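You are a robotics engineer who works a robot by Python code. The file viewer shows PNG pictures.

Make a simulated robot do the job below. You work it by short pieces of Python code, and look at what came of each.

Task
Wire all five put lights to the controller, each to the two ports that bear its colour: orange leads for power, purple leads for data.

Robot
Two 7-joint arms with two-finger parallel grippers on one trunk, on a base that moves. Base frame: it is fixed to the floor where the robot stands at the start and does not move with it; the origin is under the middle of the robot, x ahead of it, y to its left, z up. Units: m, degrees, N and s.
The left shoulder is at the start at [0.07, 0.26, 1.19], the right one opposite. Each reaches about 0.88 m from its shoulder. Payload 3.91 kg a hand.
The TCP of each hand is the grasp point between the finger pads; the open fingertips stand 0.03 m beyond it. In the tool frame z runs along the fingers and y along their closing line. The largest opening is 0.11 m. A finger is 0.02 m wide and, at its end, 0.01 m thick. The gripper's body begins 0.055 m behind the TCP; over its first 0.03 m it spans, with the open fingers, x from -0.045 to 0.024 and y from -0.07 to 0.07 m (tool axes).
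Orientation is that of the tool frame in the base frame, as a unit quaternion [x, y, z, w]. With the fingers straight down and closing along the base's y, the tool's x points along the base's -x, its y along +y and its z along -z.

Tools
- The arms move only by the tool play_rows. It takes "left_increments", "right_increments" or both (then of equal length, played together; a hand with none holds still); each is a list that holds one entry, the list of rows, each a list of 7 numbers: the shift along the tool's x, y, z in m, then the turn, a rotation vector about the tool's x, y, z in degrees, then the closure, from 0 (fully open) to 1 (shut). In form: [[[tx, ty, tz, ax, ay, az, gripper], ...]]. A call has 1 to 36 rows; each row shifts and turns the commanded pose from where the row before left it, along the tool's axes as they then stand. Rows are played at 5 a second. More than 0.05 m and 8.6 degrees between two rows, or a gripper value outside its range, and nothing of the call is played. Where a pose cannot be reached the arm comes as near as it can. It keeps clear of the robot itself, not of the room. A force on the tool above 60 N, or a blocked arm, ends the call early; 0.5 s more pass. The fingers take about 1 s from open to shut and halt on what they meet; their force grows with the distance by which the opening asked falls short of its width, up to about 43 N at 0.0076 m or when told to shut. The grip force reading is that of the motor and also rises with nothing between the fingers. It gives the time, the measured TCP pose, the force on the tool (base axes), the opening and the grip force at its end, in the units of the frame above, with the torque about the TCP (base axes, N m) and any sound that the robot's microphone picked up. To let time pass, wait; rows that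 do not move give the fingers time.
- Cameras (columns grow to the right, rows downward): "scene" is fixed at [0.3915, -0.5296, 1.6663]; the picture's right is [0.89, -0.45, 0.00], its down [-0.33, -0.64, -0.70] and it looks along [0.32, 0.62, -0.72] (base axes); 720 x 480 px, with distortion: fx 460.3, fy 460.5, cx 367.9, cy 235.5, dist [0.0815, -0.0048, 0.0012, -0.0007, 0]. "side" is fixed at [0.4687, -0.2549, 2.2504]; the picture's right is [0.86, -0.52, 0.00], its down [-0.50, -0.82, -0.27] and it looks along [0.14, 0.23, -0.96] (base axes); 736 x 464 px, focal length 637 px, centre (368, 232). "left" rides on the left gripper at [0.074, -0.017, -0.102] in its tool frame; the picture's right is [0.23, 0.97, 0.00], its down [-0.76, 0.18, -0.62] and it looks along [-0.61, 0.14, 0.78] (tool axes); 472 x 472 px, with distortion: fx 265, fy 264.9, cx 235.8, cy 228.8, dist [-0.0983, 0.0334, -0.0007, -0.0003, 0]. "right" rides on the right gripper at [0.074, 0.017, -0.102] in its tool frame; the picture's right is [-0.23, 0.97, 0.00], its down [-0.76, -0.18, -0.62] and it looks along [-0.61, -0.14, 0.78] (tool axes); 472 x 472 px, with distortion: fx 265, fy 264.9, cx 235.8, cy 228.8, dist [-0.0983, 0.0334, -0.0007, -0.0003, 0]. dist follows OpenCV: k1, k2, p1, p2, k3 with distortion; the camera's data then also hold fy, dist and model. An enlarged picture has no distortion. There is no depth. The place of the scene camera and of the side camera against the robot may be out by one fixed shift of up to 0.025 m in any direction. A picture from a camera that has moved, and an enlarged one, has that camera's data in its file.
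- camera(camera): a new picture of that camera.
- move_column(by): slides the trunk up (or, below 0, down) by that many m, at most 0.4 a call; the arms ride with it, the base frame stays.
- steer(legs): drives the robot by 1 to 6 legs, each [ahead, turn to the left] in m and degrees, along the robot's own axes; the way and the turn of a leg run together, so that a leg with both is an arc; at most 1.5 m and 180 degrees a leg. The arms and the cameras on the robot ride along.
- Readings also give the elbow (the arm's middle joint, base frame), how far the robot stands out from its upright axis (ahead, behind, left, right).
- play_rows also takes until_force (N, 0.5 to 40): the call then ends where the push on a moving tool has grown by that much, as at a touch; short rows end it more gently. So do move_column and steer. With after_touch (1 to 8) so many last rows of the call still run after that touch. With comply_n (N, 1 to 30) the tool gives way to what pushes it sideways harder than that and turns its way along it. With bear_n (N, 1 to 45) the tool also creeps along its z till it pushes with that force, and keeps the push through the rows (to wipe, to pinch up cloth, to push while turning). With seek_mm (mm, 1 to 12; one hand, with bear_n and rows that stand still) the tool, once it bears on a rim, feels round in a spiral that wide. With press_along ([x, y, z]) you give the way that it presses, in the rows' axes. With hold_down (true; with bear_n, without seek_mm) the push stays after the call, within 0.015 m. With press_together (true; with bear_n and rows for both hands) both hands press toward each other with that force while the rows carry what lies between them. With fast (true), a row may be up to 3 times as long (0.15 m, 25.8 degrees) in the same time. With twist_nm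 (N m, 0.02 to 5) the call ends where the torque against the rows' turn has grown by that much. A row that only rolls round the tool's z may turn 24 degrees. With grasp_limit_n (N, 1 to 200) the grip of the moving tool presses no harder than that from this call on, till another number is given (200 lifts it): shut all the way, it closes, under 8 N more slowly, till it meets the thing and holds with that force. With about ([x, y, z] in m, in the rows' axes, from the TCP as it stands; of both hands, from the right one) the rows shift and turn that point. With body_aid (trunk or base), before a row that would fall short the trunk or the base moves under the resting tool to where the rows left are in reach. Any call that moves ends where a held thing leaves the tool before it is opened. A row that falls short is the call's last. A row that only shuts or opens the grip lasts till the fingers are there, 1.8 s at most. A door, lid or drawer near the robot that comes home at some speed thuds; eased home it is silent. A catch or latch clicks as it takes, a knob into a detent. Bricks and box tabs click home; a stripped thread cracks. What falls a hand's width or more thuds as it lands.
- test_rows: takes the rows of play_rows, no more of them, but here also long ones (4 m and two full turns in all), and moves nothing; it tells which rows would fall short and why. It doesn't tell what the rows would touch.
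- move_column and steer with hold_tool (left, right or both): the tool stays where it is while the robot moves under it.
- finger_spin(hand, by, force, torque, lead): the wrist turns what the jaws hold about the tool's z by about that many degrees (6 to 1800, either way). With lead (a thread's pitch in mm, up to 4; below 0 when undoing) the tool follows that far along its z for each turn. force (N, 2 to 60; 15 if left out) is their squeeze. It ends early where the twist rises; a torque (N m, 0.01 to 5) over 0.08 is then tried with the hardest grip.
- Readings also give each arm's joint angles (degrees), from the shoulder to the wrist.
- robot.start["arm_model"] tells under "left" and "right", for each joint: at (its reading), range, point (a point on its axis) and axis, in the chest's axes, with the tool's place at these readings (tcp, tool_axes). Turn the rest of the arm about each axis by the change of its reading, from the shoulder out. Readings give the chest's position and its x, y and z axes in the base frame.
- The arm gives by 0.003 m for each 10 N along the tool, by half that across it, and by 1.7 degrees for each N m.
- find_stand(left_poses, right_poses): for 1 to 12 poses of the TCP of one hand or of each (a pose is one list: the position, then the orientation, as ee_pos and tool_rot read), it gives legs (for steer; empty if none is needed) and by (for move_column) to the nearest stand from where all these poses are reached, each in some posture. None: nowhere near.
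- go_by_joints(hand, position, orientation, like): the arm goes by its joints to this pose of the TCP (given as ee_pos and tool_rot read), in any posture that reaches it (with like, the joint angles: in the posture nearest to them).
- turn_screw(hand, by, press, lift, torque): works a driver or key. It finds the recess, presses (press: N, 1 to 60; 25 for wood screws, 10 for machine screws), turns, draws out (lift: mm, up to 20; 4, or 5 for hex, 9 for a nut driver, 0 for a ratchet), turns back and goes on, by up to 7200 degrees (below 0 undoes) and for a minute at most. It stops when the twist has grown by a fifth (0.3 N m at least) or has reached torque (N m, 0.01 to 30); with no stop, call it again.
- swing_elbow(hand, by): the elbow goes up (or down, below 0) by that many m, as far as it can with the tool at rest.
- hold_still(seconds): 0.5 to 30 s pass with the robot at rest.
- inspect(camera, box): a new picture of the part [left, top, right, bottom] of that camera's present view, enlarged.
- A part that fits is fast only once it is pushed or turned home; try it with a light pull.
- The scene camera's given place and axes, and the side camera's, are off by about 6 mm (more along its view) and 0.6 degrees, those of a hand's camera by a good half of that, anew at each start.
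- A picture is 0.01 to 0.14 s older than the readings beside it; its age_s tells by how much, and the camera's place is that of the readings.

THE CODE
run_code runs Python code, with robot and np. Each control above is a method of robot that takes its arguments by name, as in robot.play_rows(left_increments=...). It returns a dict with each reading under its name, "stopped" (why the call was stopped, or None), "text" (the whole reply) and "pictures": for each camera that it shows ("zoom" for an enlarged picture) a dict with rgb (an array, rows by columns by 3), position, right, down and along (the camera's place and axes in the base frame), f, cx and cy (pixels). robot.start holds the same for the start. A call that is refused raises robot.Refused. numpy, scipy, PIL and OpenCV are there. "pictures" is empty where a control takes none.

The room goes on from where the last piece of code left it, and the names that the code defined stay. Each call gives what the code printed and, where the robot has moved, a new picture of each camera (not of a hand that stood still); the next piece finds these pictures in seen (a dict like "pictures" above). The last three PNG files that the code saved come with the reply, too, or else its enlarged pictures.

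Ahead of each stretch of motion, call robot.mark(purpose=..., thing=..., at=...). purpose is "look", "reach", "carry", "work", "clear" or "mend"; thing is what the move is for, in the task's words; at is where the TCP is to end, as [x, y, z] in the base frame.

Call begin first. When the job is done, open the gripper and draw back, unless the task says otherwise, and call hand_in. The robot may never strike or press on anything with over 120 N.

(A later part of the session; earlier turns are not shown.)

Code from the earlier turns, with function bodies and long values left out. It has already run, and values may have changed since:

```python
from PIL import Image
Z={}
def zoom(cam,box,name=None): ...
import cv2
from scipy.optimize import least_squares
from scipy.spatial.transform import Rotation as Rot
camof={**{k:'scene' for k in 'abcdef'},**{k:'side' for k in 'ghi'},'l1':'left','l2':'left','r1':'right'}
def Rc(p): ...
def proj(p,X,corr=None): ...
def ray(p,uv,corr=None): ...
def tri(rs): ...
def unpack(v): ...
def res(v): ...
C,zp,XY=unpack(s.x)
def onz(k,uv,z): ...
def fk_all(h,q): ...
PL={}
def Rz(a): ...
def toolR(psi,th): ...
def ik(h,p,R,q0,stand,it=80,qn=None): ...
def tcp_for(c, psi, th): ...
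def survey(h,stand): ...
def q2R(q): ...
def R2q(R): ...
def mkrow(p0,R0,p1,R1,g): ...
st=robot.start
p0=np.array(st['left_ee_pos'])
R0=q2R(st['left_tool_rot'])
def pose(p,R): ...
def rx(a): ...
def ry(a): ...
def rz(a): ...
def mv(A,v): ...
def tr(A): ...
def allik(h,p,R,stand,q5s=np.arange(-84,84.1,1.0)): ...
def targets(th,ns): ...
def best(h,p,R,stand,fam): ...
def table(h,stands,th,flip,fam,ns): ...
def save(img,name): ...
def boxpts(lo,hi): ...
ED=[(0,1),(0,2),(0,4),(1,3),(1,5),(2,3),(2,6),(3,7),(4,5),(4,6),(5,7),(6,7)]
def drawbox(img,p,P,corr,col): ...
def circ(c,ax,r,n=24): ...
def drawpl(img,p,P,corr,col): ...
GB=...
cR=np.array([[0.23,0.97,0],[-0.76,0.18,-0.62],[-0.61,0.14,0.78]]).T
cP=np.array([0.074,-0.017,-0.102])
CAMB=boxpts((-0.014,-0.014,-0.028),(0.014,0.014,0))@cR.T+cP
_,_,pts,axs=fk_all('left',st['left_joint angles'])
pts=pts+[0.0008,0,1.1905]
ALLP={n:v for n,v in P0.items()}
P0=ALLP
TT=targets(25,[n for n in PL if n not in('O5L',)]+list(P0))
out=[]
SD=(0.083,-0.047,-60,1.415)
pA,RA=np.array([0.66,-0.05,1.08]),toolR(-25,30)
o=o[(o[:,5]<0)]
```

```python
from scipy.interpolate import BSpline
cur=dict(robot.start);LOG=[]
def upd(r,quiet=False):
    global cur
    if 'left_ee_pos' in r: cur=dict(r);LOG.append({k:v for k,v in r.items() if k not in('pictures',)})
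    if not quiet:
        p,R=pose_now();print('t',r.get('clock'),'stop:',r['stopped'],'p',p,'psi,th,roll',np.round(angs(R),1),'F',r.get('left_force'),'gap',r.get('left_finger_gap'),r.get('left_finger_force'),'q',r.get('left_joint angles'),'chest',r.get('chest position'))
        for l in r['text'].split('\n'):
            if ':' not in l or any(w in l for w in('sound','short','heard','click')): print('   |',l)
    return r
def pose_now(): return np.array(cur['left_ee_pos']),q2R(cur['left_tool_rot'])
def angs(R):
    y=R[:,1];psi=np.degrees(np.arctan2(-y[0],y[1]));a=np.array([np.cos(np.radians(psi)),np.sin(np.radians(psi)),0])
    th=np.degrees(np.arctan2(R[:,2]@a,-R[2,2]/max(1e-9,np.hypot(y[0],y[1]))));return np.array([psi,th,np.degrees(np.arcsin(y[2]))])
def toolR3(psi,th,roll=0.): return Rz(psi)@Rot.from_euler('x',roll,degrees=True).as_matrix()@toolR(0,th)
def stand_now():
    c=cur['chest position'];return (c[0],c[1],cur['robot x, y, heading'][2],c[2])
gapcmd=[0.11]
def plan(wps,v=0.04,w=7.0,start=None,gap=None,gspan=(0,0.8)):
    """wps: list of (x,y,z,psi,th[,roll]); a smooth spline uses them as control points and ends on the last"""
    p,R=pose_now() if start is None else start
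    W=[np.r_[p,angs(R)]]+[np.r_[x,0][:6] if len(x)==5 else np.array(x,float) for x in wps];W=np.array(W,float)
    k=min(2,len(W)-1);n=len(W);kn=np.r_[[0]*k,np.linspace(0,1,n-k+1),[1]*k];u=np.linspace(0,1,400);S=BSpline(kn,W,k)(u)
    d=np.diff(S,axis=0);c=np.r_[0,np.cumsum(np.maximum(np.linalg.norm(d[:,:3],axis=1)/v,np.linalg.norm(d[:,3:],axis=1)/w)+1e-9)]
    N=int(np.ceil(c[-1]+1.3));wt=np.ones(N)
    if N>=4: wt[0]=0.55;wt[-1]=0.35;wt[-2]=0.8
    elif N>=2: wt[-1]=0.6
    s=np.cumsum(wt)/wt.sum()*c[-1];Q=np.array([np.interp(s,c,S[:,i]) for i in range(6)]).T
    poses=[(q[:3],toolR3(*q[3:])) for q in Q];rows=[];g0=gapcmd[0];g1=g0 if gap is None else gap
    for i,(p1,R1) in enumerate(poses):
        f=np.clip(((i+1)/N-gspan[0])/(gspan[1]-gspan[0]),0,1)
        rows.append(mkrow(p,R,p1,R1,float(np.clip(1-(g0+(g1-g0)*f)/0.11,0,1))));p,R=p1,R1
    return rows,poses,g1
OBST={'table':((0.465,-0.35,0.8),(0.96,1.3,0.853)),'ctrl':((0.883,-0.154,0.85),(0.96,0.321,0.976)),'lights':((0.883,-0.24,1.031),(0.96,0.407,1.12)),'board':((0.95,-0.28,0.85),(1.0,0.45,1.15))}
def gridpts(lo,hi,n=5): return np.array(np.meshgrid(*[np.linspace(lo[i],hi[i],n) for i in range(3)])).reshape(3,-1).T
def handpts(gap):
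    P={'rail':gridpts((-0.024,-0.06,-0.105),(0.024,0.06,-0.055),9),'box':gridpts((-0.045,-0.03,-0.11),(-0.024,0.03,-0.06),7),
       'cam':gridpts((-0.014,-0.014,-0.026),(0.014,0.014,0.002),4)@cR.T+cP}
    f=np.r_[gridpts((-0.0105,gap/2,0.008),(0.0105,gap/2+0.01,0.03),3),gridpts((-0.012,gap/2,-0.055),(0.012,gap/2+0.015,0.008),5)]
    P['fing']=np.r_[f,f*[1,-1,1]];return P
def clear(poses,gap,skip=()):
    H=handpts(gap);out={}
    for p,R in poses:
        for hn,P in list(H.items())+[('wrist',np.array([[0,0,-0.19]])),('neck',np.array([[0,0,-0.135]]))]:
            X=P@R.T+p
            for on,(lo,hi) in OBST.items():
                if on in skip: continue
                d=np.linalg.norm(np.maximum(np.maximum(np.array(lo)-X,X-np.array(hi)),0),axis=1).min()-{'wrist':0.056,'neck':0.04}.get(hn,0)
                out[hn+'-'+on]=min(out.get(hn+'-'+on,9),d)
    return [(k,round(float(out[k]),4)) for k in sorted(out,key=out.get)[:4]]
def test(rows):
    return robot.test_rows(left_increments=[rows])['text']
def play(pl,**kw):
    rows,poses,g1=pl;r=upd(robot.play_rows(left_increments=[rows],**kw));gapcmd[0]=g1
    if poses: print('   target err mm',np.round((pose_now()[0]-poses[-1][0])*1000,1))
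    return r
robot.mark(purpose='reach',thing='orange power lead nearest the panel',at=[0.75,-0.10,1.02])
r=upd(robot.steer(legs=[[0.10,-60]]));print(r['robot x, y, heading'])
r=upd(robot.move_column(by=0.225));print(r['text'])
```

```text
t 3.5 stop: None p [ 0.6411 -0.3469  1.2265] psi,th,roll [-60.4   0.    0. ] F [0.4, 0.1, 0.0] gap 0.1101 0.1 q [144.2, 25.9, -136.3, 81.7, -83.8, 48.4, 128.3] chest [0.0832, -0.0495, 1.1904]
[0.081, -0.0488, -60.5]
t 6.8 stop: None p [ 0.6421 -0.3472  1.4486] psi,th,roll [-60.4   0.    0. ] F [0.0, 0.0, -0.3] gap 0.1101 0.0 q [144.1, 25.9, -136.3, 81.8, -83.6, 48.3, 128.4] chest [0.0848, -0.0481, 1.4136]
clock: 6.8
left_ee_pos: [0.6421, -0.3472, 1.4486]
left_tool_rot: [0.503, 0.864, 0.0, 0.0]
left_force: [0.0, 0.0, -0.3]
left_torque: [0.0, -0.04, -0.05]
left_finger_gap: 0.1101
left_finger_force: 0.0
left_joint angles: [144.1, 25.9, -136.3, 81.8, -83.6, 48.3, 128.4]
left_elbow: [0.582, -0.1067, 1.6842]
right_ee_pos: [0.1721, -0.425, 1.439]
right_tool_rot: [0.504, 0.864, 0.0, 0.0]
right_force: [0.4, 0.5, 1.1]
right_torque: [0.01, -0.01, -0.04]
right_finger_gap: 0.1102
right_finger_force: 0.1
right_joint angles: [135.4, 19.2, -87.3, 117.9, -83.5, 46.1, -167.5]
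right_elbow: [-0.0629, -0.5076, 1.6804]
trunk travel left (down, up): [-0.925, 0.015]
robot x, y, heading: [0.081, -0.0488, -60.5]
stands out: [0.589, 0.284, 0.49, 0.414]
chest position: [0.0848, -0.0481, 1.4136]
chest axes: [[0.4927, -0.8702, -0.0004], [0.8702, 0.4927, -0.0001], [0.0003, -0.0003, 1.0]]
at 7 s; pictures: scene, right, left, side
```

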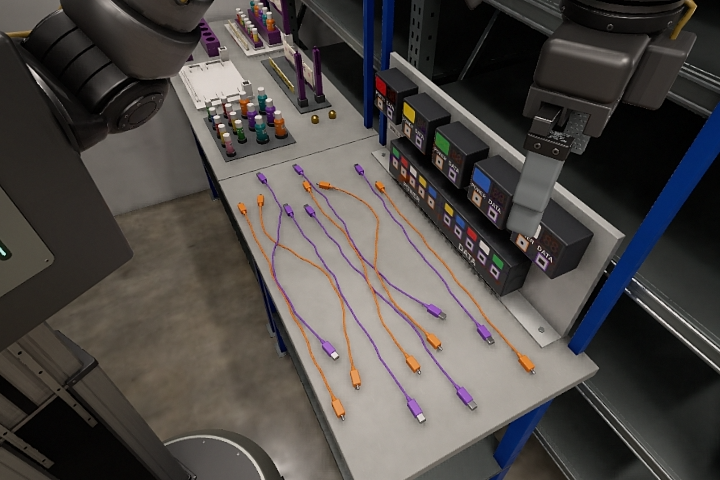

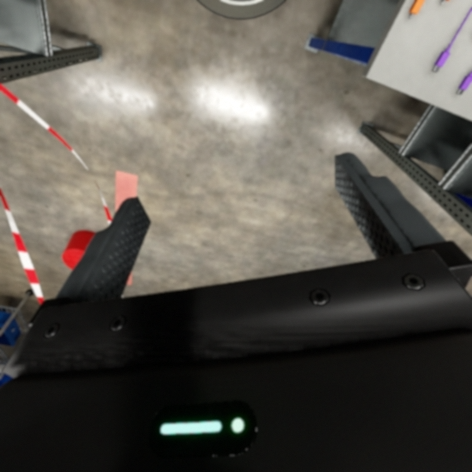

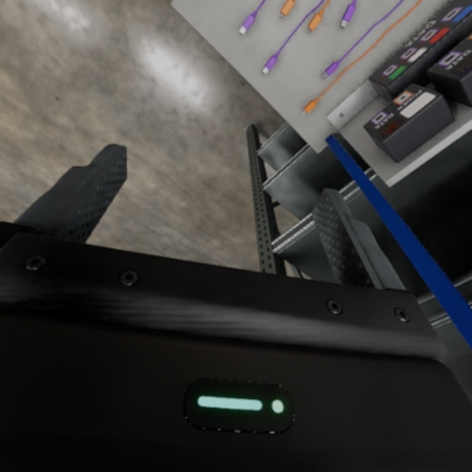

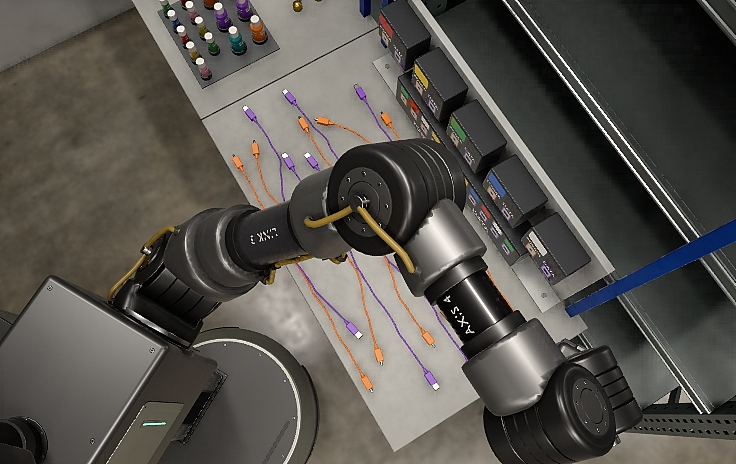

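```python
VIEWS=[]
def fkw(q,h='left'):
    bx,by,hd,cz=stand_now();p,R,pts,axs=fk_all(h,q);Rb=Rz(hd);o=np.array([bx,by,cz]);return Rb@p+o,Rb@R,pts@Rb.T+o
pA,RA=np.array([0.75,-0.10,1.02]),toolR(-20,28)
o=allik('left',pA,RA,stand_now());o=o[(o[:,5]<0)&(o[:,10]<1.2)];print(o[::8].round(2))
qs=np.array(cur['left_joint angles']);b=o[np.argmin(np.abs(o[:,4]+35))];print(b)
for t in np.linspace(0,1,11):
    p,R,pts=fkw(qs+(b[:7]-qs)*t);print(p.round(2),pts[3].round(2),pts[5].round(2))
```

```text
[[  37.81   -5.72   96.5   116.87  -84.   -102.36   19.88    0.      0.45   -0.18    1.11    0.62   -0.03    1.14]
 [  33.85   -6.41   91.24  117.46  -76.   -101.08   17.96    8.      0.44   -0.17    1.1     0.62   -0.03    1.14]
 [  30.1    -6.8    86.19  117.98  -68.   -100.01   15.74   14.99    0.43   -0.15    1.09    0.62   -0.03    1.14]
 [  26.55   -6.89   81.3   118.44  -60.    -99.13   13.29   15.87    0.42   -0.14    1.08    0.62   -0.03    1.14]
 [  23.18   -6.72   76.54  118.84  -52.    -98.41   10.68   16.28    0.41   -0.12    1.07    0.61   -0.04    1.14]
 [  19.99   -6.28   71.88  119.18  -44.    -97.83    7.95   16.72    0.4    -0.11    1.06    0.61   -0.04    1.14]
 [  16.97   -5.58   67.31  119.46  -36.    -97.37    5.13   17.42    0.4    -0.09    1.05    0.61   -0.04    1.14]
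 [  14.12   -4.63   62.82  119.68  -28.    -97.01    2.26   17.99    0.4    -0.07    1.05    0.61   -0.04    1.14]
 [  11.46   -3.43   58.4   119.85  -20.    -96.76   -0.65   18.24    0.39   -0.06    1.05    0.61   -0.05    1.14]
 [   8.99   -1.99   54.07  119.95  -12.    -96.59   -3.59   18.41    0.39   -0.04    1.04    0.6    -0.05    1.14]
 [   6.7    -0.31   49.8   120.01   -4.    -96.51   -6.54   18.49    0.4    -0.03    1.04    0.6    -0.06    1.14]
 [   4.61    1.59   45.6   120.01    4.    -96.51   -9.49   18.49    0.4    -0.01    1.04    0.6    -0.06    1.14]
 [   2.73    3.7    41.47  119.95   12.    -96.59  -12.44   18.41    0.4     0.01    1.04    0.6    -0.06    1.14]
 [   1.04    6.02   37.39  119.85   20.    -96.76  -15.37   18.24    0.41    0.02    1.04    0.6    -0.07    1.14]
 [  -0.44    8.54   33.35  119.68   28.    -97.01  -18.29   17.99    0.42    0.04    1.04    0.6    -0.07    1.15]
 [  -1.72   11.25   29.34  119.46   36.    -97.37  -21.16   17.63    0.43    0.05    1.04    0.6    -0.08    1.15]
 [  -2.81   14.14   25.32  119.18   44.    -97.83  -23.97   17.17    0.44    0.06    1.05    0.6    -0.08    1.15]
 [  -3.69   17.23   21.26  118.84   52.    -98.41  -26.7    16.59    0.46    0.07    1.05    0.6    -0.08    1.15]
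 [  -4.37   20.52   17.11  118.44   60.    -99.13  -29.31   15.87    0.47    0.09    1.06    0.6    -0.09    1.15]
 [  -4.84   24.02   12.83  117.98   68.   -100.01  -31.76   14.99    0.49    0.1     1.07    0.6    -0.09    1.15]
 [  -5.09   27.76    8.31  117.46   76.   -101.08  -33.98    8.      0.5     0.11    1.08    0.61   -0.09    1.14]
 [  -5.07   31.75    3.46  116.87   84.   -102.36  -35.9     0.      0.52    0.12    1.09    0.61   -0.1     1.14]]
[ 16.6013  -5.4782  66.7429 119.4908 -35.     -97.3161   4.7777  17.5218   0.3979  -0.0892   1.0535   0.6091  -0.0419   1.143 ]
[ 0.64 -0.35  1.45] [ 0.58 -0.1   1.68] [ 0.64 -0.35  1.64]
[ 0.56 -0.44  1.4 ] [ 0.59 -0.16  1.64] [ 0.56 -0.42  1.59]
[ 0.45 -0.51  1.38] [ 0.59 -0.21  1.59] [ 0.47 -0.45  1.55]
[ 0.34 -0.56  1.4 ] [ 0.59 -0.25  1.52] [ 0.41 -0.46  1.54]
[ 0.29 -0.58  1.46] [ 0.58 -0.27  1.45] [ 0.39 -0.45  1.55]
[ 0.31 -0.59  1.54] [ 0.57 -0.28  1.38] [ 0.41 -0.43  1.56]
[ 0.43 -0.59  1.57] [ 0.56 -0.27  1.3 ] [ 0.48 -0.41  1.54]
[ 0.59 -0.55  1.51] [ 0.53 -0.25  1.22] [ 0.56 -0.37  1.49]
[ 0.73 -0.47  1.37] [ 0.5  -0.21  1.15] [ 0.63 -0.3   1.39]
[ 0.8  -0.31  1.18] [ 0.45 -0.16  1.09] [ 0.68 -0.2   1.28]
[ 0.75 -0.1   1.02] [ 0.4  -0.09  1.05] [ 0.67 -0.07  1.19]
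at 7 s; pictures: none, as the robot has not moved
```

```python
robot.mark(purpose='reach',thing='orange power lead nearest the panel',at=[float(x) for x in pA])
try:
    r=upd(robot.go_by_joints(hand='left',position=[float(x) for x in pA],orientation=R2q(RA),like=[1,6,37,120,20,-97,-15]));print(r['text'])
except robot.Refused as e: print('refused',e)
```

```text
t 12.9 stop: None p [ 0.7501 -0.1014  1.0203] psi,th,roll [-20.2  28.2  -0. ] F [-0.9, -1.0, -0.1] gap 0.1101 0.1 q [1.4, 5.4, 38.2, 119.7, 19.1, -96.3, -15.7] chest [0.0844, -0.048, 1.4131]
clock: 12.9
left_ee_pos: [0.7501, -0.1014, 1.0203]
left_tool_rot: [0.17, 0.955, -0.043, 0.24]
left_force: [-0.9, -1.0, -0.1]
left_torque: [-0.04, 0.03, -0.01]
left_finger_gap: 0.1101
left_finger_force: 0.1
left_joint angles: [1.4, 5.4, 38.2, 119.7, 19.1, -96.3, -15.7]
left_elbow: [0.4071, 0.0184, 1.041]
right_ee_pos: [0.1697, -0.4253, 1.4386]
right_tool_rot: [0.504, 0.864, 0.0, 0.0]
right_force: [0.4, -0.9, 0.8]
right_torque: [0.05, 0.0, -0.01]
right_finger_gap: 0.1102
right_finger_force: 0.1
right_joint angles: [135.6, 19.2, -87.3, 117.7, -83.6, 46.2, -167.6]
right_elbow: [-0.0671, -0.5058, 1.678]
trunk travel left (down, up): [-0.925, 0.015]
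robot x, y, heading: [0.081, -0.0488, -60.5]
stands out: [0.432, 0.284, 0.618, 0.414]
chest position: [0.0844, -0.048, 1.4131]
chest axes: [[0.4926, -0.8702, -0.0002], [0.8702, 0.4926, 0.0001], [0.0, -0.0002, 1.0]]
at 13 s; pictures: scene, left, side
```

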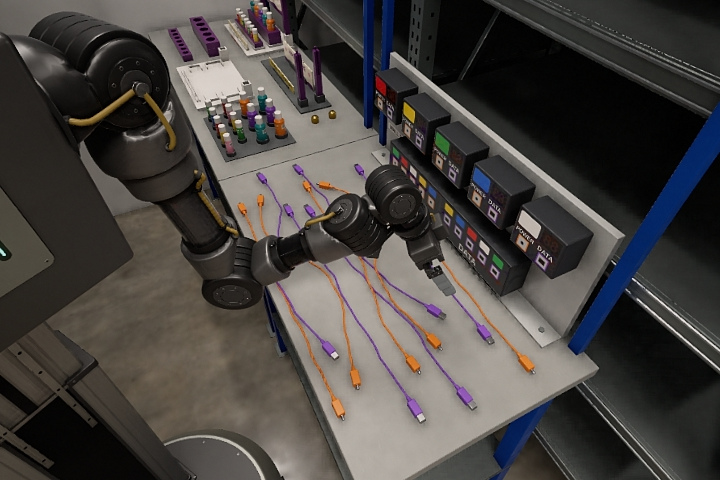

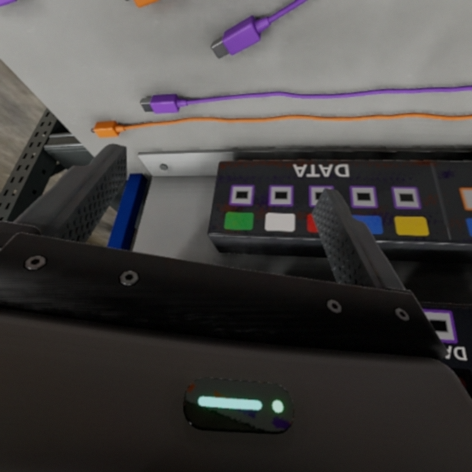

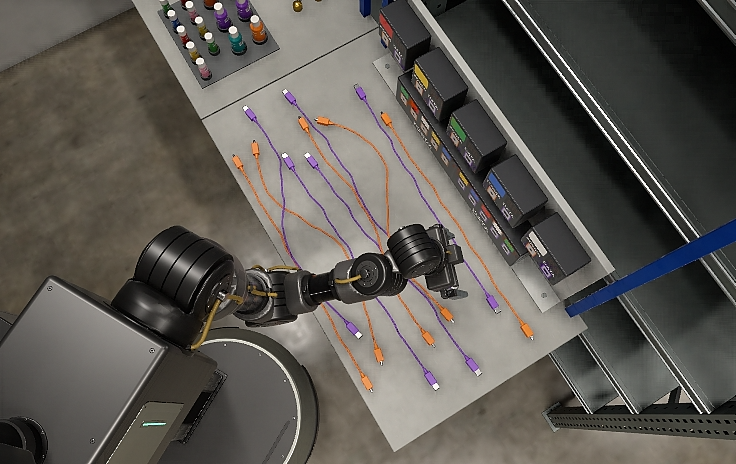

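```python
def zat(X,half=40,cam='left',corr=None,name=None):
    base=seen[cam] if cam in seen else LAST[cam]
    uv=proj(base,X,corr);H,W=base['rgb'].shape[:2];hx=half*W/H
    u=np.clip(uv[0],hx,W-hx);v=np.clip(uv[1],half,H-half)
    p=zoom(cam,[int(round(u-hx)),int(round(v-half)),int(round(u+hx)),int(round(v+half))],name);return p
LAST=dict(seen)
print({k:v for k,v in seen['left'].items() if k!='rgb'})
p,R=pose_now();print('cam in tool',R.T@(seen['left']['position']-p),R.T@Rc(seen['left']))
zat((P0['CD_green']+P0['CD_white'])/2,45,name='v1a');zat(PL['P5R'][0],45,name='v1b');zat(PL['P4R'][0],45,name='v1c')
```

```text
{'position': array([ 0.6387, -0.0768,  1.0737]), 'right': array([ 0.1458,  0.9836, -0.1059]), 'down': array([0.414 , 0.0366, 0.9095]), 'along': array([ 0.8985, -0.1765, -0.4019]), 'f': 265.0, 'cx': 235.8, 'cy': 228.8, 'fy': 264.9, 'dist': array([-0.0983,  0.0334, -0.0007, -0.0003,  0.    ]), 'model': 'radial', 'age_s': 0.017}
cam in tool [ 0.0744 -0.0154 -0.1005] [[ 0.2285 -0.7614 -0.6067]
 [ 0.9735  0.1768  0.1448]
 [-0.003  -0.6238  0.7816]]
at 13 s; pictures: 036_zoom.png, 037_zoom.png, 038_zoom.png
```

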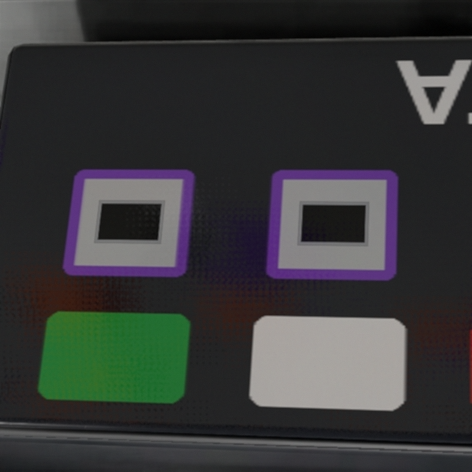

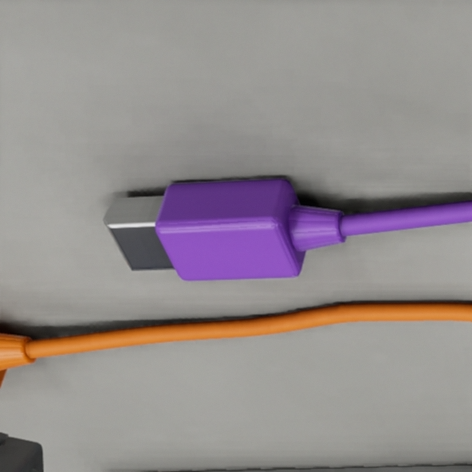

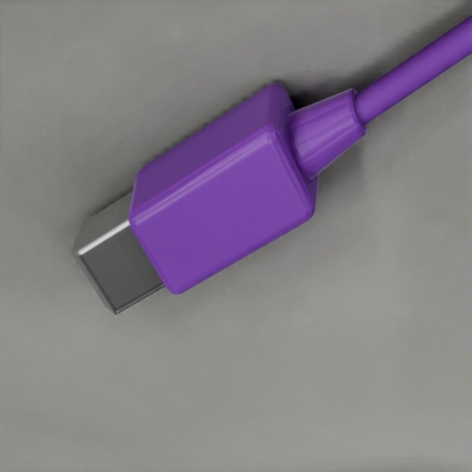

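```python
from scipy.ndimage import map_coordinates,gaussian_filter
from scipy.spatial import ConvexHull
def chroma(rgb,kind):
    f=rgb.astype(float)+4;s=f.sum(2)
    return (f[...,2]-f[...,1])/s*3 if kind=='P' else (f[...,0]-f[...,2])/s*3
_sp=np.random.RandomState(0).randn(3);_i=np.arange(120)+.5;_ph=np.arccos(1-2*_i/120);_t=np.pi*(1+5**.5)*_i
SPH=np.c_[np.cos(_t)*np.sin(_ph),np.sin(_t)*np.sin(_ph),np.cos(_ph)]
SG=boxpts((-1,-1,-1),(1,1,1))
def hull2(p,c,Rp,dim,corr):
    L,W,H,r=dim;X=(SG*(np.array([L,W,H])/2-r))@Rp.T+c;uv=proj(p,X,corr)
    cam=np.array(p['position'])+(0 if corr is None else corr[0]);dep=(X-cam)@np.array(p['along'])
    h=ConvexHull(uv).vertices;return uv[h],p['f']*r/dep.mean()
def sdist(poly,rad,pts):
    a=poly;b=np.roll(poly,-1,0);e=b-a;d=pts[:,None,:]-a[None];t=np.clip((d*e).sum(2)/(e*e).sum(1),0,1)
    D=np.linalg.norm(d-t[...,None]*e,axis=2).min(1);ins=((e[:,0]*d[...,1]-e[:,1]*d[...,0])>0).all(1)
    return np.where(ins,-D,D)-rad
def edgepts(p,kind,uv0,thr=None):
    ch=gaussian_filter(chroma(p['rgb'],kind),0.8);u,v=int(uv0[0]),int(uv0[1])
    m=(ch>(0.35 if kind=='P' else 0.45)).astype(np.uint8);lvl=np.median(ch[m>0])*0.5 if thr is None else thr
    big=cv2.resize(ch,None,fx=3,fy=3,interpolation=cv2.INTER_LINEAR)>lvl
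    cs,_=cv2.findContours(big.astype(np.uint8),cv2.RETR_LIST,cv2.CHAIN_APPROX_NONE)
    P=np.concatenate([c[:,0,:] for c in cs if len(c)>60]).astype(float);P=(P-1)/3
    H,W=ch.shape;return P[(P[:,0]>2)&(P[:,1]>2)&(P[:,0]<W-3)&(P[:,1]<H-3)][::4]+0.5
def plugR(psi,pitch=0,roll=0): return Rot.from_euler('ZYX',[psi,-pitch,roll],degrees=True).as_matrix()
def drawplug(p,c,Rp,dim,corr,E=None):
    img=p['rgb'].copy();poly,rad=hull2(p,c,Rp,dim,corr);t=np.linspace(0,2*np.pi,24)
    Q=(poly[:,None]+rad*np.c_[np.cos(t),np.sin(t)][None]).reshape(-1,2);Q=Q[ConvexHull(Q).vertices]-0.5
    cv2.polylines(img,[np.int32(Q*16)],True,(0,255,0),1,cv2.LINE_AA,4);return img
def fitfree(ps,corrs,kind,c0,psi0,dim0):
    Es=[edgepts(p,kind,proj(p,c0,cr)) for p,cr in zip(ps,corrs)];x=np.r_[psi0,np.array(dim0)*1000,np.zeros(2*len(ps))]
    def f(x,Es): return np.concatenate([sdist(*hull2(p,c0,plugR(x[0]),x[1:5]/1000,cr),E-x[5+2*i:7+2*i]) for i,(p,cr,E) in enumerate(zip(ps,corrs,Es))])
    for sc in (10,3,1):
        x=least_squares(f,x,args=(Es,),loss='cauchy',f_scale=sc).x
    return x
for n,k in (('P5R','v1b'),('P4R','v1c')):
    ps=[Z[k],zat(PL[n][0],40,'scene',C['scene']),zat(PL[n][0],39,'side',C['side'])];cr=[C['left'] if 0 else None,C['scene'],C['side']]
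    Es=None
    def near(p,c):
        E=edgepts(p,'P',(0,0));return E
    x=fitfree(ps,cr,'P',PL[n][0],PL[n][1],(0.027,0.016,0.013,0.0015));print(n,x)
for n in ('O4R','O5R'):
    ps=[zat(PL[n][0],40,'left'),zat(PL[n][0],40,'scene',C['scene']),zat(PL[n][0],39,'side',C['side'])]
    x=fitfree(ps,cr,'O',PL[n][0],PL[n][1],(0.027,0.016,0.013,0.0015));print(n,x)
```

```text
P5R [ -83.6399  271.7218  -19.6677   -0.9974   -1.0632 -146.1789   -0.2967 -291.098  -290.27   -222.624  -266.5754]
P4R [ -43.4112  422.0922   47.4415  -31.2737  -15.6368  327.2995 -491.5698  240.1401   42.9149  339.975    98.269 ]
O4R [ -86.7267  136.7297   49.2546 -162.5115 -109.0833 -119.4166   48.0289 -188.7835  -98.0577 -132.8785  -23.5504]
O5R [ -81.5956  119.7457   13.8715   13.3928    4.6564  146.5165  -46.0864 -121.5263 -105.32    -84.8672  -97.4871]
at 13 s; pictures: 046_zoom.png, 047_zoom.png, 048_zoom.png
```

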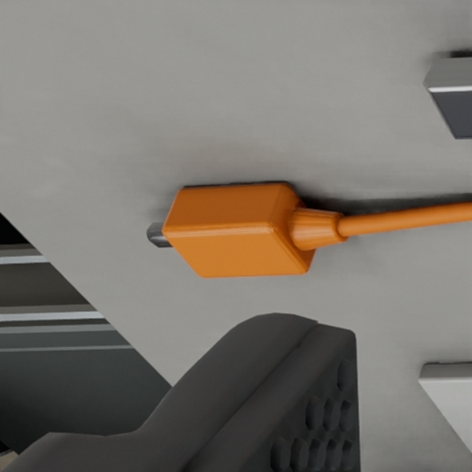

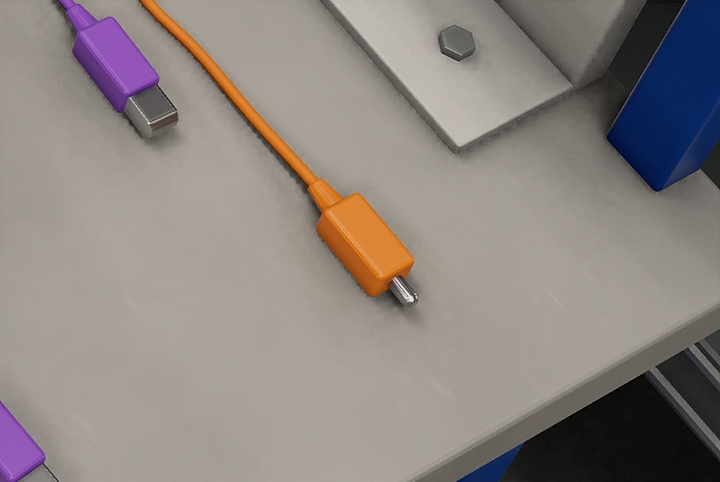

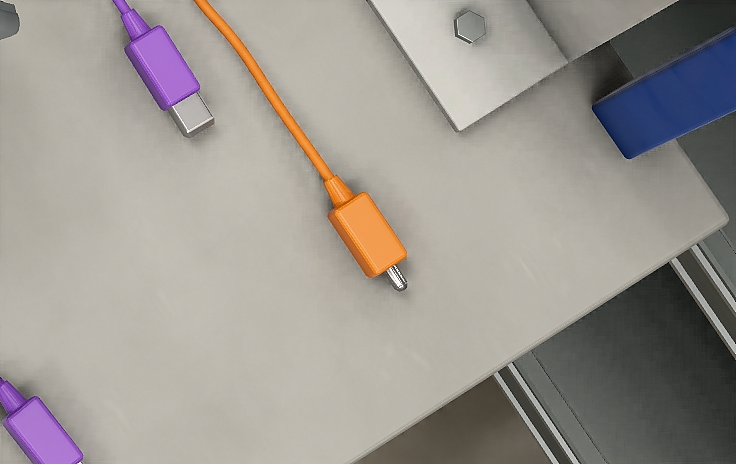

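```python
def bodyedges(p,kind,c0,corr,thr=None):
    ch=gaussian_filter(chroma(p['rgb'],kind),0.8);m0=(ch>(0.3 if kind=='P' else 0.45))
    lvl=np.median(ch[m0])*0.5 if thr is None else thr;m=(ch>lvl).astype(np.uint8)
    cam=np.array(p['position'])+(0 if corr is None else corr[0]);sc=p['f']/((c0-cam)@np.array(p['along']))/1000
    k=int(10.5*sc)|1;op=cv2.morphologyEx(m,cv2.MORPH_OPEN,cv2.getStructuringElement(cv2.MORPH_ELLIPSE,(k,k)))
    n,lab,stt,cen=cv2.connectedComponentsWithStats(op);uv=proj(p,c0,corr)
    if n<2: raise ValueError('no plug body found')
    i=1+np.argmin(np.linalg.norm(cen[1:]-uv,axis=1));dt=cv2.distanceTransform((lab!=i).astype(np.uint8),cv2.DIST_L2,3)
    big=cv2.resize(ch,None,fx=3,fy=3,interpolation=cv2.INTER_LINEAR)>lvl
    cs,_=cv2.findContours(big.astype(np.uint8),cv2.RETR_LIST,cv2.CHAIN_APPROX_NONE)
    P=(np.concatenate([c[:,0,:] for c in cs if len(c)>60]).astype(float)-1)/3;H,W=ch.shape
    P=P[(P[:,0]>2)&(P[:,1]>2)&(P[:,0]<W-3)&(P[:,1]<H-3)];P=P[dt[P[:,1].round().astype(int),P[:,0].round().astype(int)]<2.0*sc]
    return P[::4]+0.5,cen[i]+0.5,sc
def fitfree(ps,corrs,kind,c0,psi0,dim0):
    B=[bodyedges(p,kind,c0,cr) for p,cr in zip(ps,corrs)]
    x=np.r_[psi0,np.array(dim0)*1000,np.concatenate([b[1]-proj(p,c0,cr) for b,p,cr in zip(B,ps,corrs)])]
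    def f(x): return np.concatenate([sdist(*hull2(p,c0,plugR(x[0]),x[1:5]/1000,cr),b[0]-x[5+2*i:7+2*i])/b[2] for i,(p,cr,b) in enumerate(zip(ps,corrs,B))])
    for sc in (0.8,0.3,0.12):
        s=least_squares(f,x,loss='cauchy',f_scale=sc);x=s.x
    return x,np.median(np.abs(s.fun))
cr=[None,C['scene'],C['side']]
for n in ('P5R','P4R','O4R','O5R'):
    ps=[zat(PL[n][0],40,'left'),zat(PL[n][0],40,'scene',C['scene']),zat(PL[n][0],39,'side',C['side'])]
    Z['v1'+n]=ps[0]
    try: print(n,*fitfree(ps,cr,n[0],PL[n][0],PL[n][1],(0.027,0.016,0.013,0.0015)))
    except Exception as e: print(n,e)
save(np.zeros((8,8,3)),'x.png')
```

```text
P5R [-90.7645  27.3597  14.436   13.9837   1.721   -7.3126 -13.2546  -0.8976   3.3416  -0.6613   2.9287] 0.041396077419530206
P4R [-66.4009  26.9369  14.4979  14.9435   1.8027 -14.5313 -10.0858  -1.1911   3.0971 268.3169 119.7994] 0.0623327936895948
O4R no plug body found
O5R [-89.5789  27.9946  14.9666  14.0723   2.1725   0.8406 -10.5323  -0.4031   1.9972   0.4439   1.774 ] 0.047153351632726985
at 13 s; pictures: x.png
```

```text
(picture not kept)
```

```python
DIM={'O':(0.0278,0.0146,0.014,0.002),'P':(0.0274,0.0145,0.014,0.0018)}
ZT=[0.853]
def grasp_pose(c,psi,th,off=0.,back=0.001,lift=0.001):
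    """off: gripper centre shifted along base x from the plug, along the closing line"""
    R=toolR(psi,th);a=np.array([np.cos(np.radians(psi)),np.sin(np.radians(psi)),0]);y=R[:,1]*np.sign(R[0,1] if abs(R[0,1])>1e-6 else 1)
    tip=np.array([c[0],c[1],ZT[0]+lift+0.0105*np.sin(np.radians(th))])-a*back+y*off
    return tip-0.03*R[:,2],R
pg,Rg=grasp_pose(PL['O5R'][0],-90,25,off=-0.029);pre=pg+[0,0,0.04]
pl=plan([(0.79,-0.24,1.0,-70,26),(*pre,-90,25)],gap=0.086)
print(pg,len(pl[0]),clear(pl[1],0.1),test(pl[0]))
```

```text
[ 0.8147 -0.2731  0.8856] 12 [('rail-lights', 0.0098), ('wrist-lights', 0.0123), ('fing-lights', 0.0268), ('neck-lights', 0.0283)] every row is in reach
at 13 s; pictures: scene, side
```

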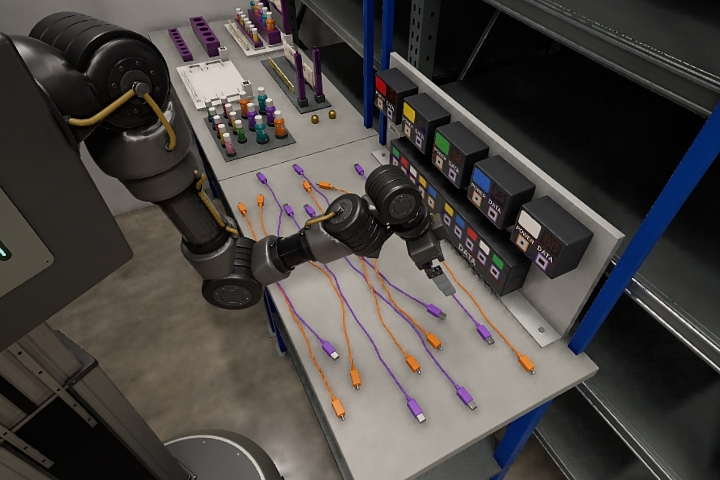

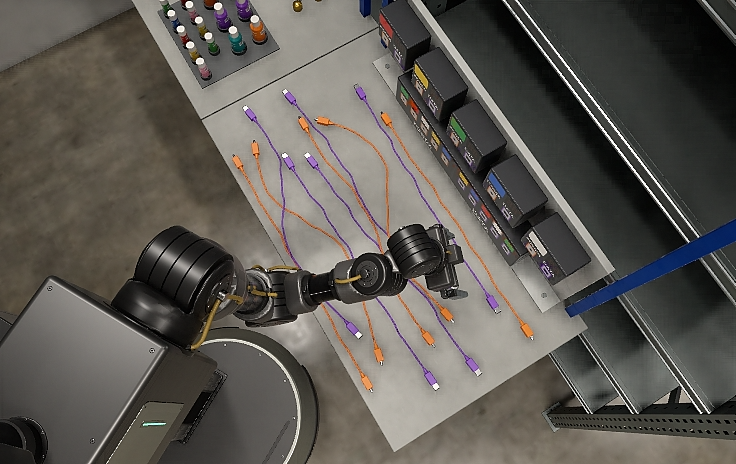

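```python
VIEWS.append(dict(cur={k:v for k,v in cur.items() if k!='pictures'},cmd=(pA,RA),items=[('CD_green',Z['v1a']),('CD_white',Z['v1a']),('CD_blue',zat(P0['CD_blue'],40)),('CD_yellow',zat(P0['CD_yellow'],40)),('P5R',Z['v1P5R']),('P4R',Z['v1P4R']),('O5R',Z['v1O5R'])]))
pl=plan([(0.765,-0.24,0.975,-70,26),(*pre,-90,25)],gap=0.086);print(clear(pl[1],0.1))
robot.mark(purpose='reach',thing='orange power lead, right plug',at=[float(x) for x in pg])
r=play(pl)
def look(cam='left'):
    LAST[cam]=robot.camera(camera=cam)['pictures'][cam];return LAST[cam]
def zat(X,half=40,cam='left',corr=None,name=None):
    base=LAST[cam];uv=proj(base,X,corr);H,W=base['rgb'].shape[:2];hx=half*W/H
    u=np.clip(uv[0],hx,W-hx);v=np.clip(uv[1],half,H-half)
    return zoom(cam,[int(round(u-hx)),int(round(v-half)),int(round(u+hx)),int(round(v+half))],name)
def tcp_cam(p=None):
    p=LAST['left'] if p is None else p;R=Rc(p)@CRN.T;return np.array(p['position'])-R@cP,R
CRN=q2R(robot.start['left_tool_rot']).T@Rc(robot.start['pictures']['left'])
look();print(tcp_cam()[0]-pre,angs(tcp_cam()[1]))
zat(PL['O5R'][0],45,name='v2a');zat(PL['P5R'][0],70,name='v2b')
```

```text
[('rail-lights', 0.0098), ('wrist-lights', 0.0123), ('neck-lights', 0.0283), ('box-lights', 0.0392)]
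t 16.0 stop: None p [ 0.816  -0.27    0.9259] psi,th,roll [-89.8  25.   -0.4] F [-0.2, 0.6, 0.6] gap 0.0856 0.0 q [33.6, 5.8, 57.3, 68.4, -4.3, -89.7, -79.3] chest [0.0845, -0.0479, 1.4131]
   target err mm [1.3 3.1 0.3]
[ 0.0004  0.0012 -0.0003] [-89.8341  25.0586  -0.2505]
at 16 s; pictures: scene, left, side, 064_zoom.png, 067_zoom.png, 068_zoom.png
```

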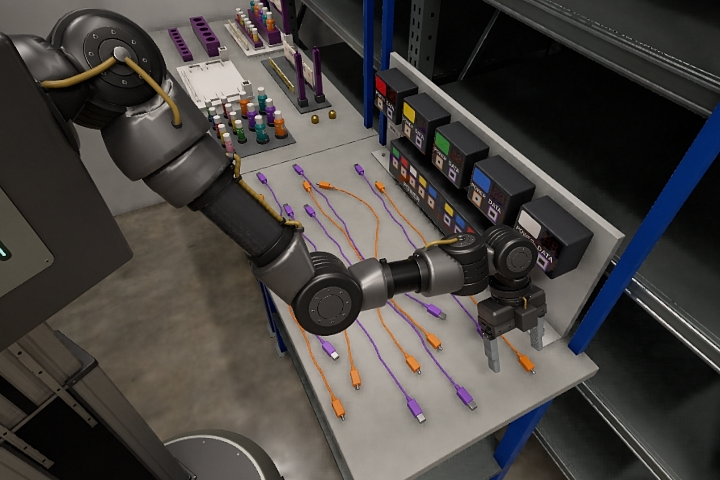

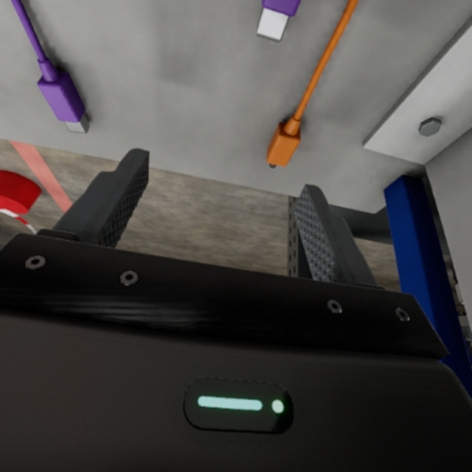

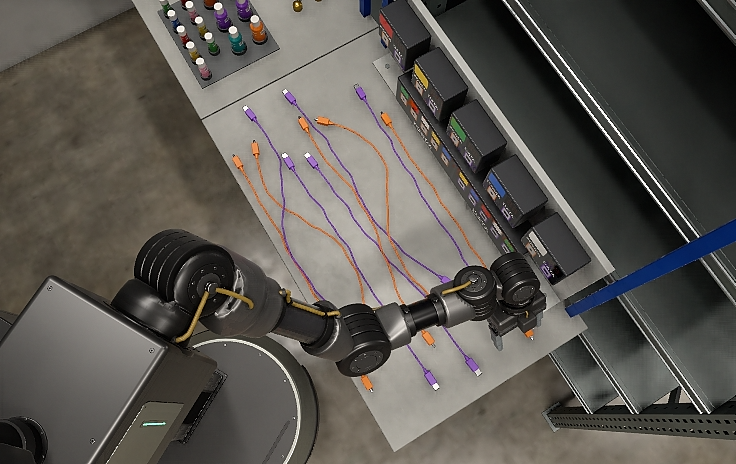

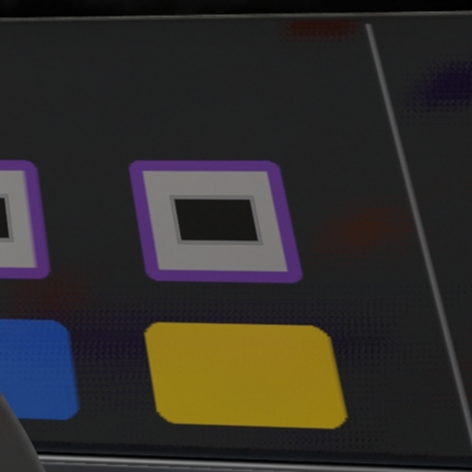

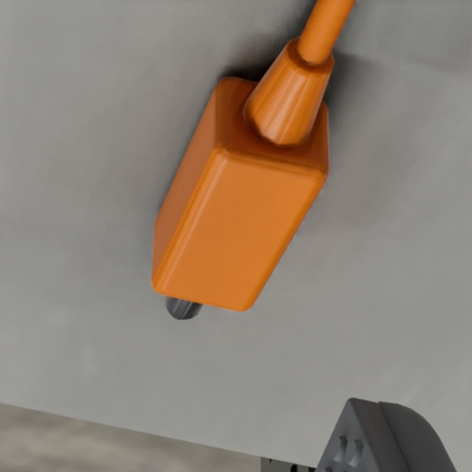

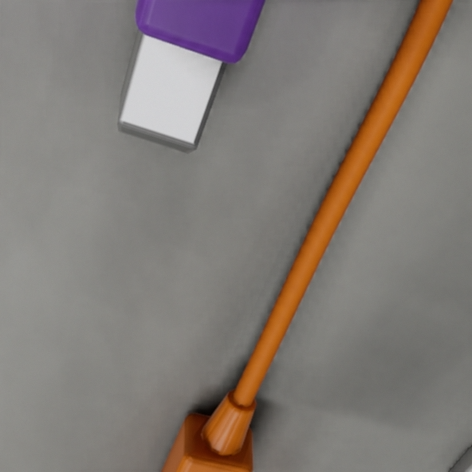

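```python
HE=np.zeros(6) # hand-eye correction in the tool frame: shift, rotvec
def hcorr(p,he=None):
    he=HE if he is None else he;R=Rc(p)@CRN.T;return (R@he[:3],R@he[3:])
def pose_now(): return tcp_cam()
def play(pl,**kw):
    rows,poses,g1=pl;r=robot.play_rows(left_increments=[rows],**kw);gapcmd[0]=g1;look();upd(r)
    if poses: print('   target err mm',np.round((pose_now()[0]-poses[-1][0])*1000,1),'read-cam',np.round((np.array(r['left_ee_pos'])-pose_now()[0])*1000,1))
    return r
def fitplug(p,kind,c0,psi0,corr,free='xyp',show=None,pitch0=0.,roll0=0.):
    E,cen,sc=bodyedges(p,kind,np.array(c0),corr);c,d=ray(p,cen,corr)
    if 'z' in free: c1=c+d*np.linalg.norm(np.array(c0)-c)
    else: c1=c+d*(c0[2]-c[2])/d[2]
    full=np.r_[c1*1000,psi0,pitch0,roll0];idx=['xyzptr'.index(k) for k in free]
    def mk(x): v=full.copy();v[idx]=x;return v
    def f(x): v=mk(x);return sdist(*hull2(p,v[:3]/1000,plugR(*v[3:]),DIM[kind],corr),E)/sc
    x=full[idx]
    for s_ in (0.8,0.3,0.12): s=least_squares(f,x,loss='cauchy',f_scale=s_);x=s.x
    v=mk(x)
    if show: save(drawplug(p,v[:3]/1000,plugR(*v[3:]),DIM[kind],corr),show)
    return v[:3]/1000,v[3:],float(np.median(np.abs(s.fun)))
p=Z['v2a']
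print(fitplug(p,'O',PL['O5R'][0],-90,hcorr(p),show='fit.png'),fitplug(p,'O',PL['O5R'][0],-90,hcorr(p),'xyzp'))
p=Z['v1O5R'];print(fitplug(p,'O',PL['O5R'][0],-90,hcorr(p)))
p=zat(PL['P3R'][0],45,name='v2c');print(fitplug(p,'P',PL['P3R'][0],-85,hcorr(p)),PL['P3R'])
VIEWS.append(dict(cmd=(pre,Rg),items=[('O5R',Z['v2a']),('P3R',Z['v2c'])]))
```

```text
(array([ 0.8414, -0.2792,  0.86  ]), array([-88.1068,   0.    ,   0.    ]), 0.14380846373301343) (array([ 0.843 , -0.2842,  0.8554]), array([-89.5419,   0.    ,   0.    ]), 0.044886872081465926)
(array([ 0.8408, -0.2847,  0.86  ]), array([-89.3923,   0.    ,   0.    ]), 0.05507415922888083)
(array([ 0.7055, -0.2805,  0.86  ]), array([-82.8843,   0.    ,   0.    ]), 0.11041438735310685) (array([ 0.7029, -0.2874,  0.86  ]), np.float64(-84.99684316206636))
at 16 s; pictures: fit.png
```

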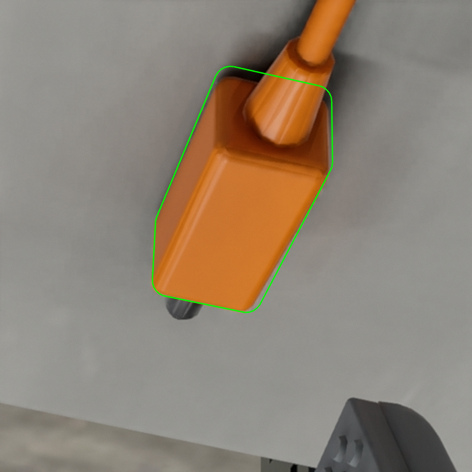

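```python
def line_rows(pts,Rt,gap=None,start=None):
    """rows through given TCP points; the orientation goes to Rt over the first half"""
    p,R=pose_now() if start is None else start;g=gapcmd[0] if gap is None else gap;rows=[];poses=[]
    rv=Rot.from_matrix(R.T@Rt).as_rotvec();R00=R;n=max(1,len(pts)//2)
    for i,p1 in enumerate(pts):
        R1=R00@Rot.from_rotvec(rv*min(1,(i+1)/n)).as_matrix();rows.append(mkrow(p,R,np.array(p1),R1,float(np.clip(1-g/0.11,0,1))));p,R=np.array(p1),R1;poses.append((p,R))
    return rows,poses,g
ZT[0]=0.85
pg,Rg=grasp_pose([0.843,-0.2845],-89.5,25,off=-0.029,lift=0)
p,_=pose_now();pts=[p+(pg+[0,0,0.007]-p)*f for f in np.linspace(0,1,8)[1:]]+[pg+[0,0,dz] for dz in np.arange(0.0055,-0.0065,-0.0015)]
pl=line_rows(pts,Rg);print(pg,test(pl[0]))
r=play(pl,until_force=3);print(r['text'])
```

```text
[ 0.8139 -0.2711  0.8816] every row is in reach
t 18.1 stop: stopped in row 8 (left hand): the force on the tool changed by as much as was asked; the commanded pose now lies on the row's line, as far along as the tool got p [ 0.8135 -0.2696  0.8954] psi,th,roll [-89.8  25.2  -0.1] F [0.2, -1.1, 0.1] gap 0.0856 0.1 q [32.8, 6.4, 58.6, 63.2, -5.2, -84.4, -79.9] chest [0.0845, -0.0479, 1.4131]
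   target err mm [-0.4  1.4 18.8] read-cam [ 0.6 -1.1 -0.3]
clock: 18.1
left_ee_pos: [0.8141, -0.2707, 0.8951]
left_tool_rot: [0.689, 0.691, -0.154, 0.153]
left_force: [0.2, -1.1, 0.1]
left_torque: [0.02, 0.02, 0.0]
left_finger_gap: 0.0856
left_finger_force: 0.1
left_joint angles: [32.8, 6.4, 58.6, 63.2, -5.2, -84.4, -79.9]
left_elbow: [0.5116, -0.1345, 1.1102]
right_ee_pos: [0.1698, -0.4252, 1.4386]
right_tool_rot: [0.504, 0.864, 0.0, 0.0]
right_force: [0.9, -0.7, 0.4]
right_torque: [0.01, 0.0, 0.0]
right_finger_gap: 0.1102
right_finger_force: 0.1
right_joint angles: [135.6, 19.2, -87.3, 117.7, -83.6, 46.2, -167.6]
right_elbow: [-0.0671, -0.5058, 1.678]
left joints allow a turn about the tool's z of: [270.0, -360.0]
trunk travel left (down, up): [-0.924, 0.016]
robot x, y, heading: [0.081, -0.0488, -60.5]
stands out: [0.597, 0.284, 0.626, 0.414]
chest position: [0.0845, -0.0479, 1.4131]
chest axes: [[0.4927, -0.8702, -0.0001], [0.8702, 0.4927, 0.0], [0.0, -0.0001, 1.0]]
stopped in row 8 (left hand): the force on the tool changed by as much as was asked; the commanded pose now lies on the row's line, as far along as the tool got
at 18 s; pictures: scene, left, side
```

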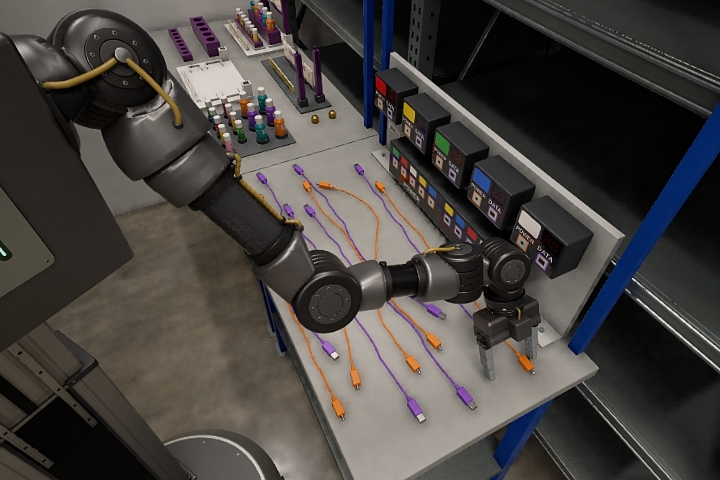

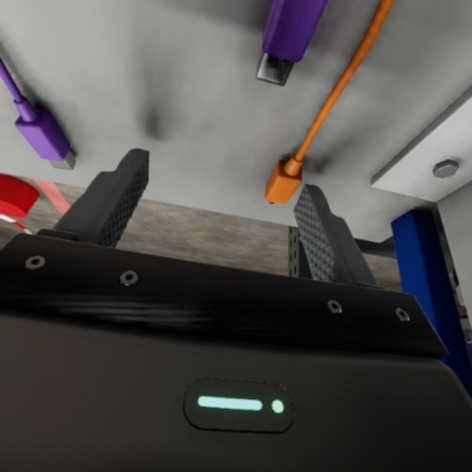

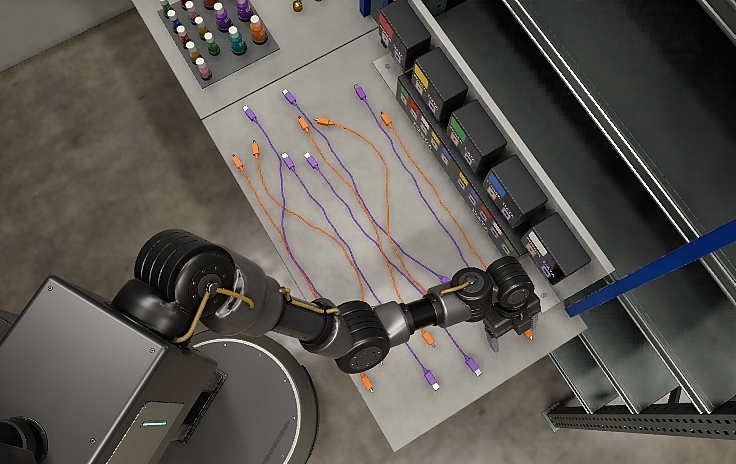

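```python
p=zat(np.array([0.848,-0.284,0.858]),45,name='v3a')
print(fitplug(p,'O',[0.843,-0.284,0.856],-90,hcorr(p),'xyzp'))
img=p['rgb'].copy();pt,Rt=pose_now()
drawbox(img,p,boxpts((-0.01,0.0428,0.01),(0.01,0.0528,0.03))@Rt.T+pt,None,(0,255,0));save(img,'f.png')
look('scene');q=zat(np.array([0.843,-0.284,0.86]),40,'scene',C['scene']);save(q['rgb'],'g.png')
q=zat(np.array([-0.0,-0.045,0.02])@Rt.T+pt,45,name='v3b');img=q['rgb'].copy()
drawbox(img,q,boxpts((-0.01,-0.0528,0.01),(0.01,-0.0428,0.03))@Rt.T+pt,None,(0,255,0));save(img,'h.png')
```

```text
(array([ 0.8423, -0.283 ,  0.8559]), array([-89.4227,   0.    ,   0.    ]), 0.049206749476193974)
at 18 s; pictures: f.png, g.png, h.png
```

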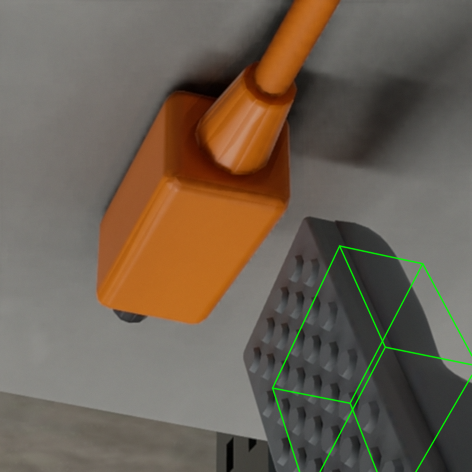

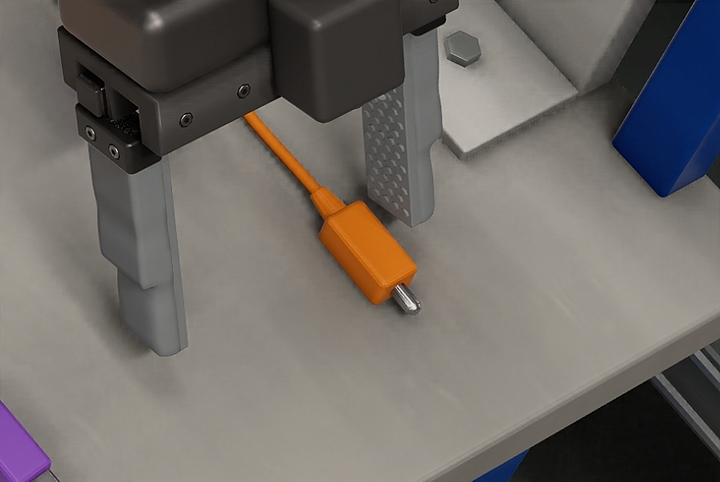

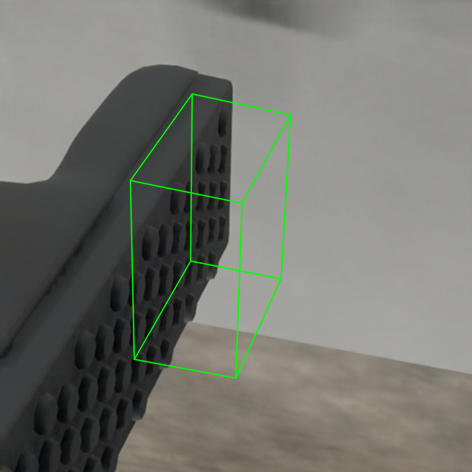

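```python
ims=[]
for i,(u,v) in enumerate([(40,262),(128,278),(334,306),(402,314)]):
    q=zoom('left',[u-40,v-40,u+40,v+40],'sc%d'%i);ims.append(np.clip(q['rgb'].astype(float)*2.5,0,255))
save(np.vstack([np.hstack(ims[:2]),np.hstack(ims[2:])]),'screws.png')
a=np.clip(Z['v3a']['rgb'][190:390,210:410].astype(float)*1.5,0,255);b=np.clip(Z['v3b']['rgb'][60:260,130:330].astype(float)*1.5,0,255)
save(cv2.resize(np.hstack([b,a]),None,fx=3,fy=3,interpolation=cv2.INTER_CUBIC).clip(0,255),'tips.png')
```

```text
at 18 s; pictures: screws.png, tips.png
```

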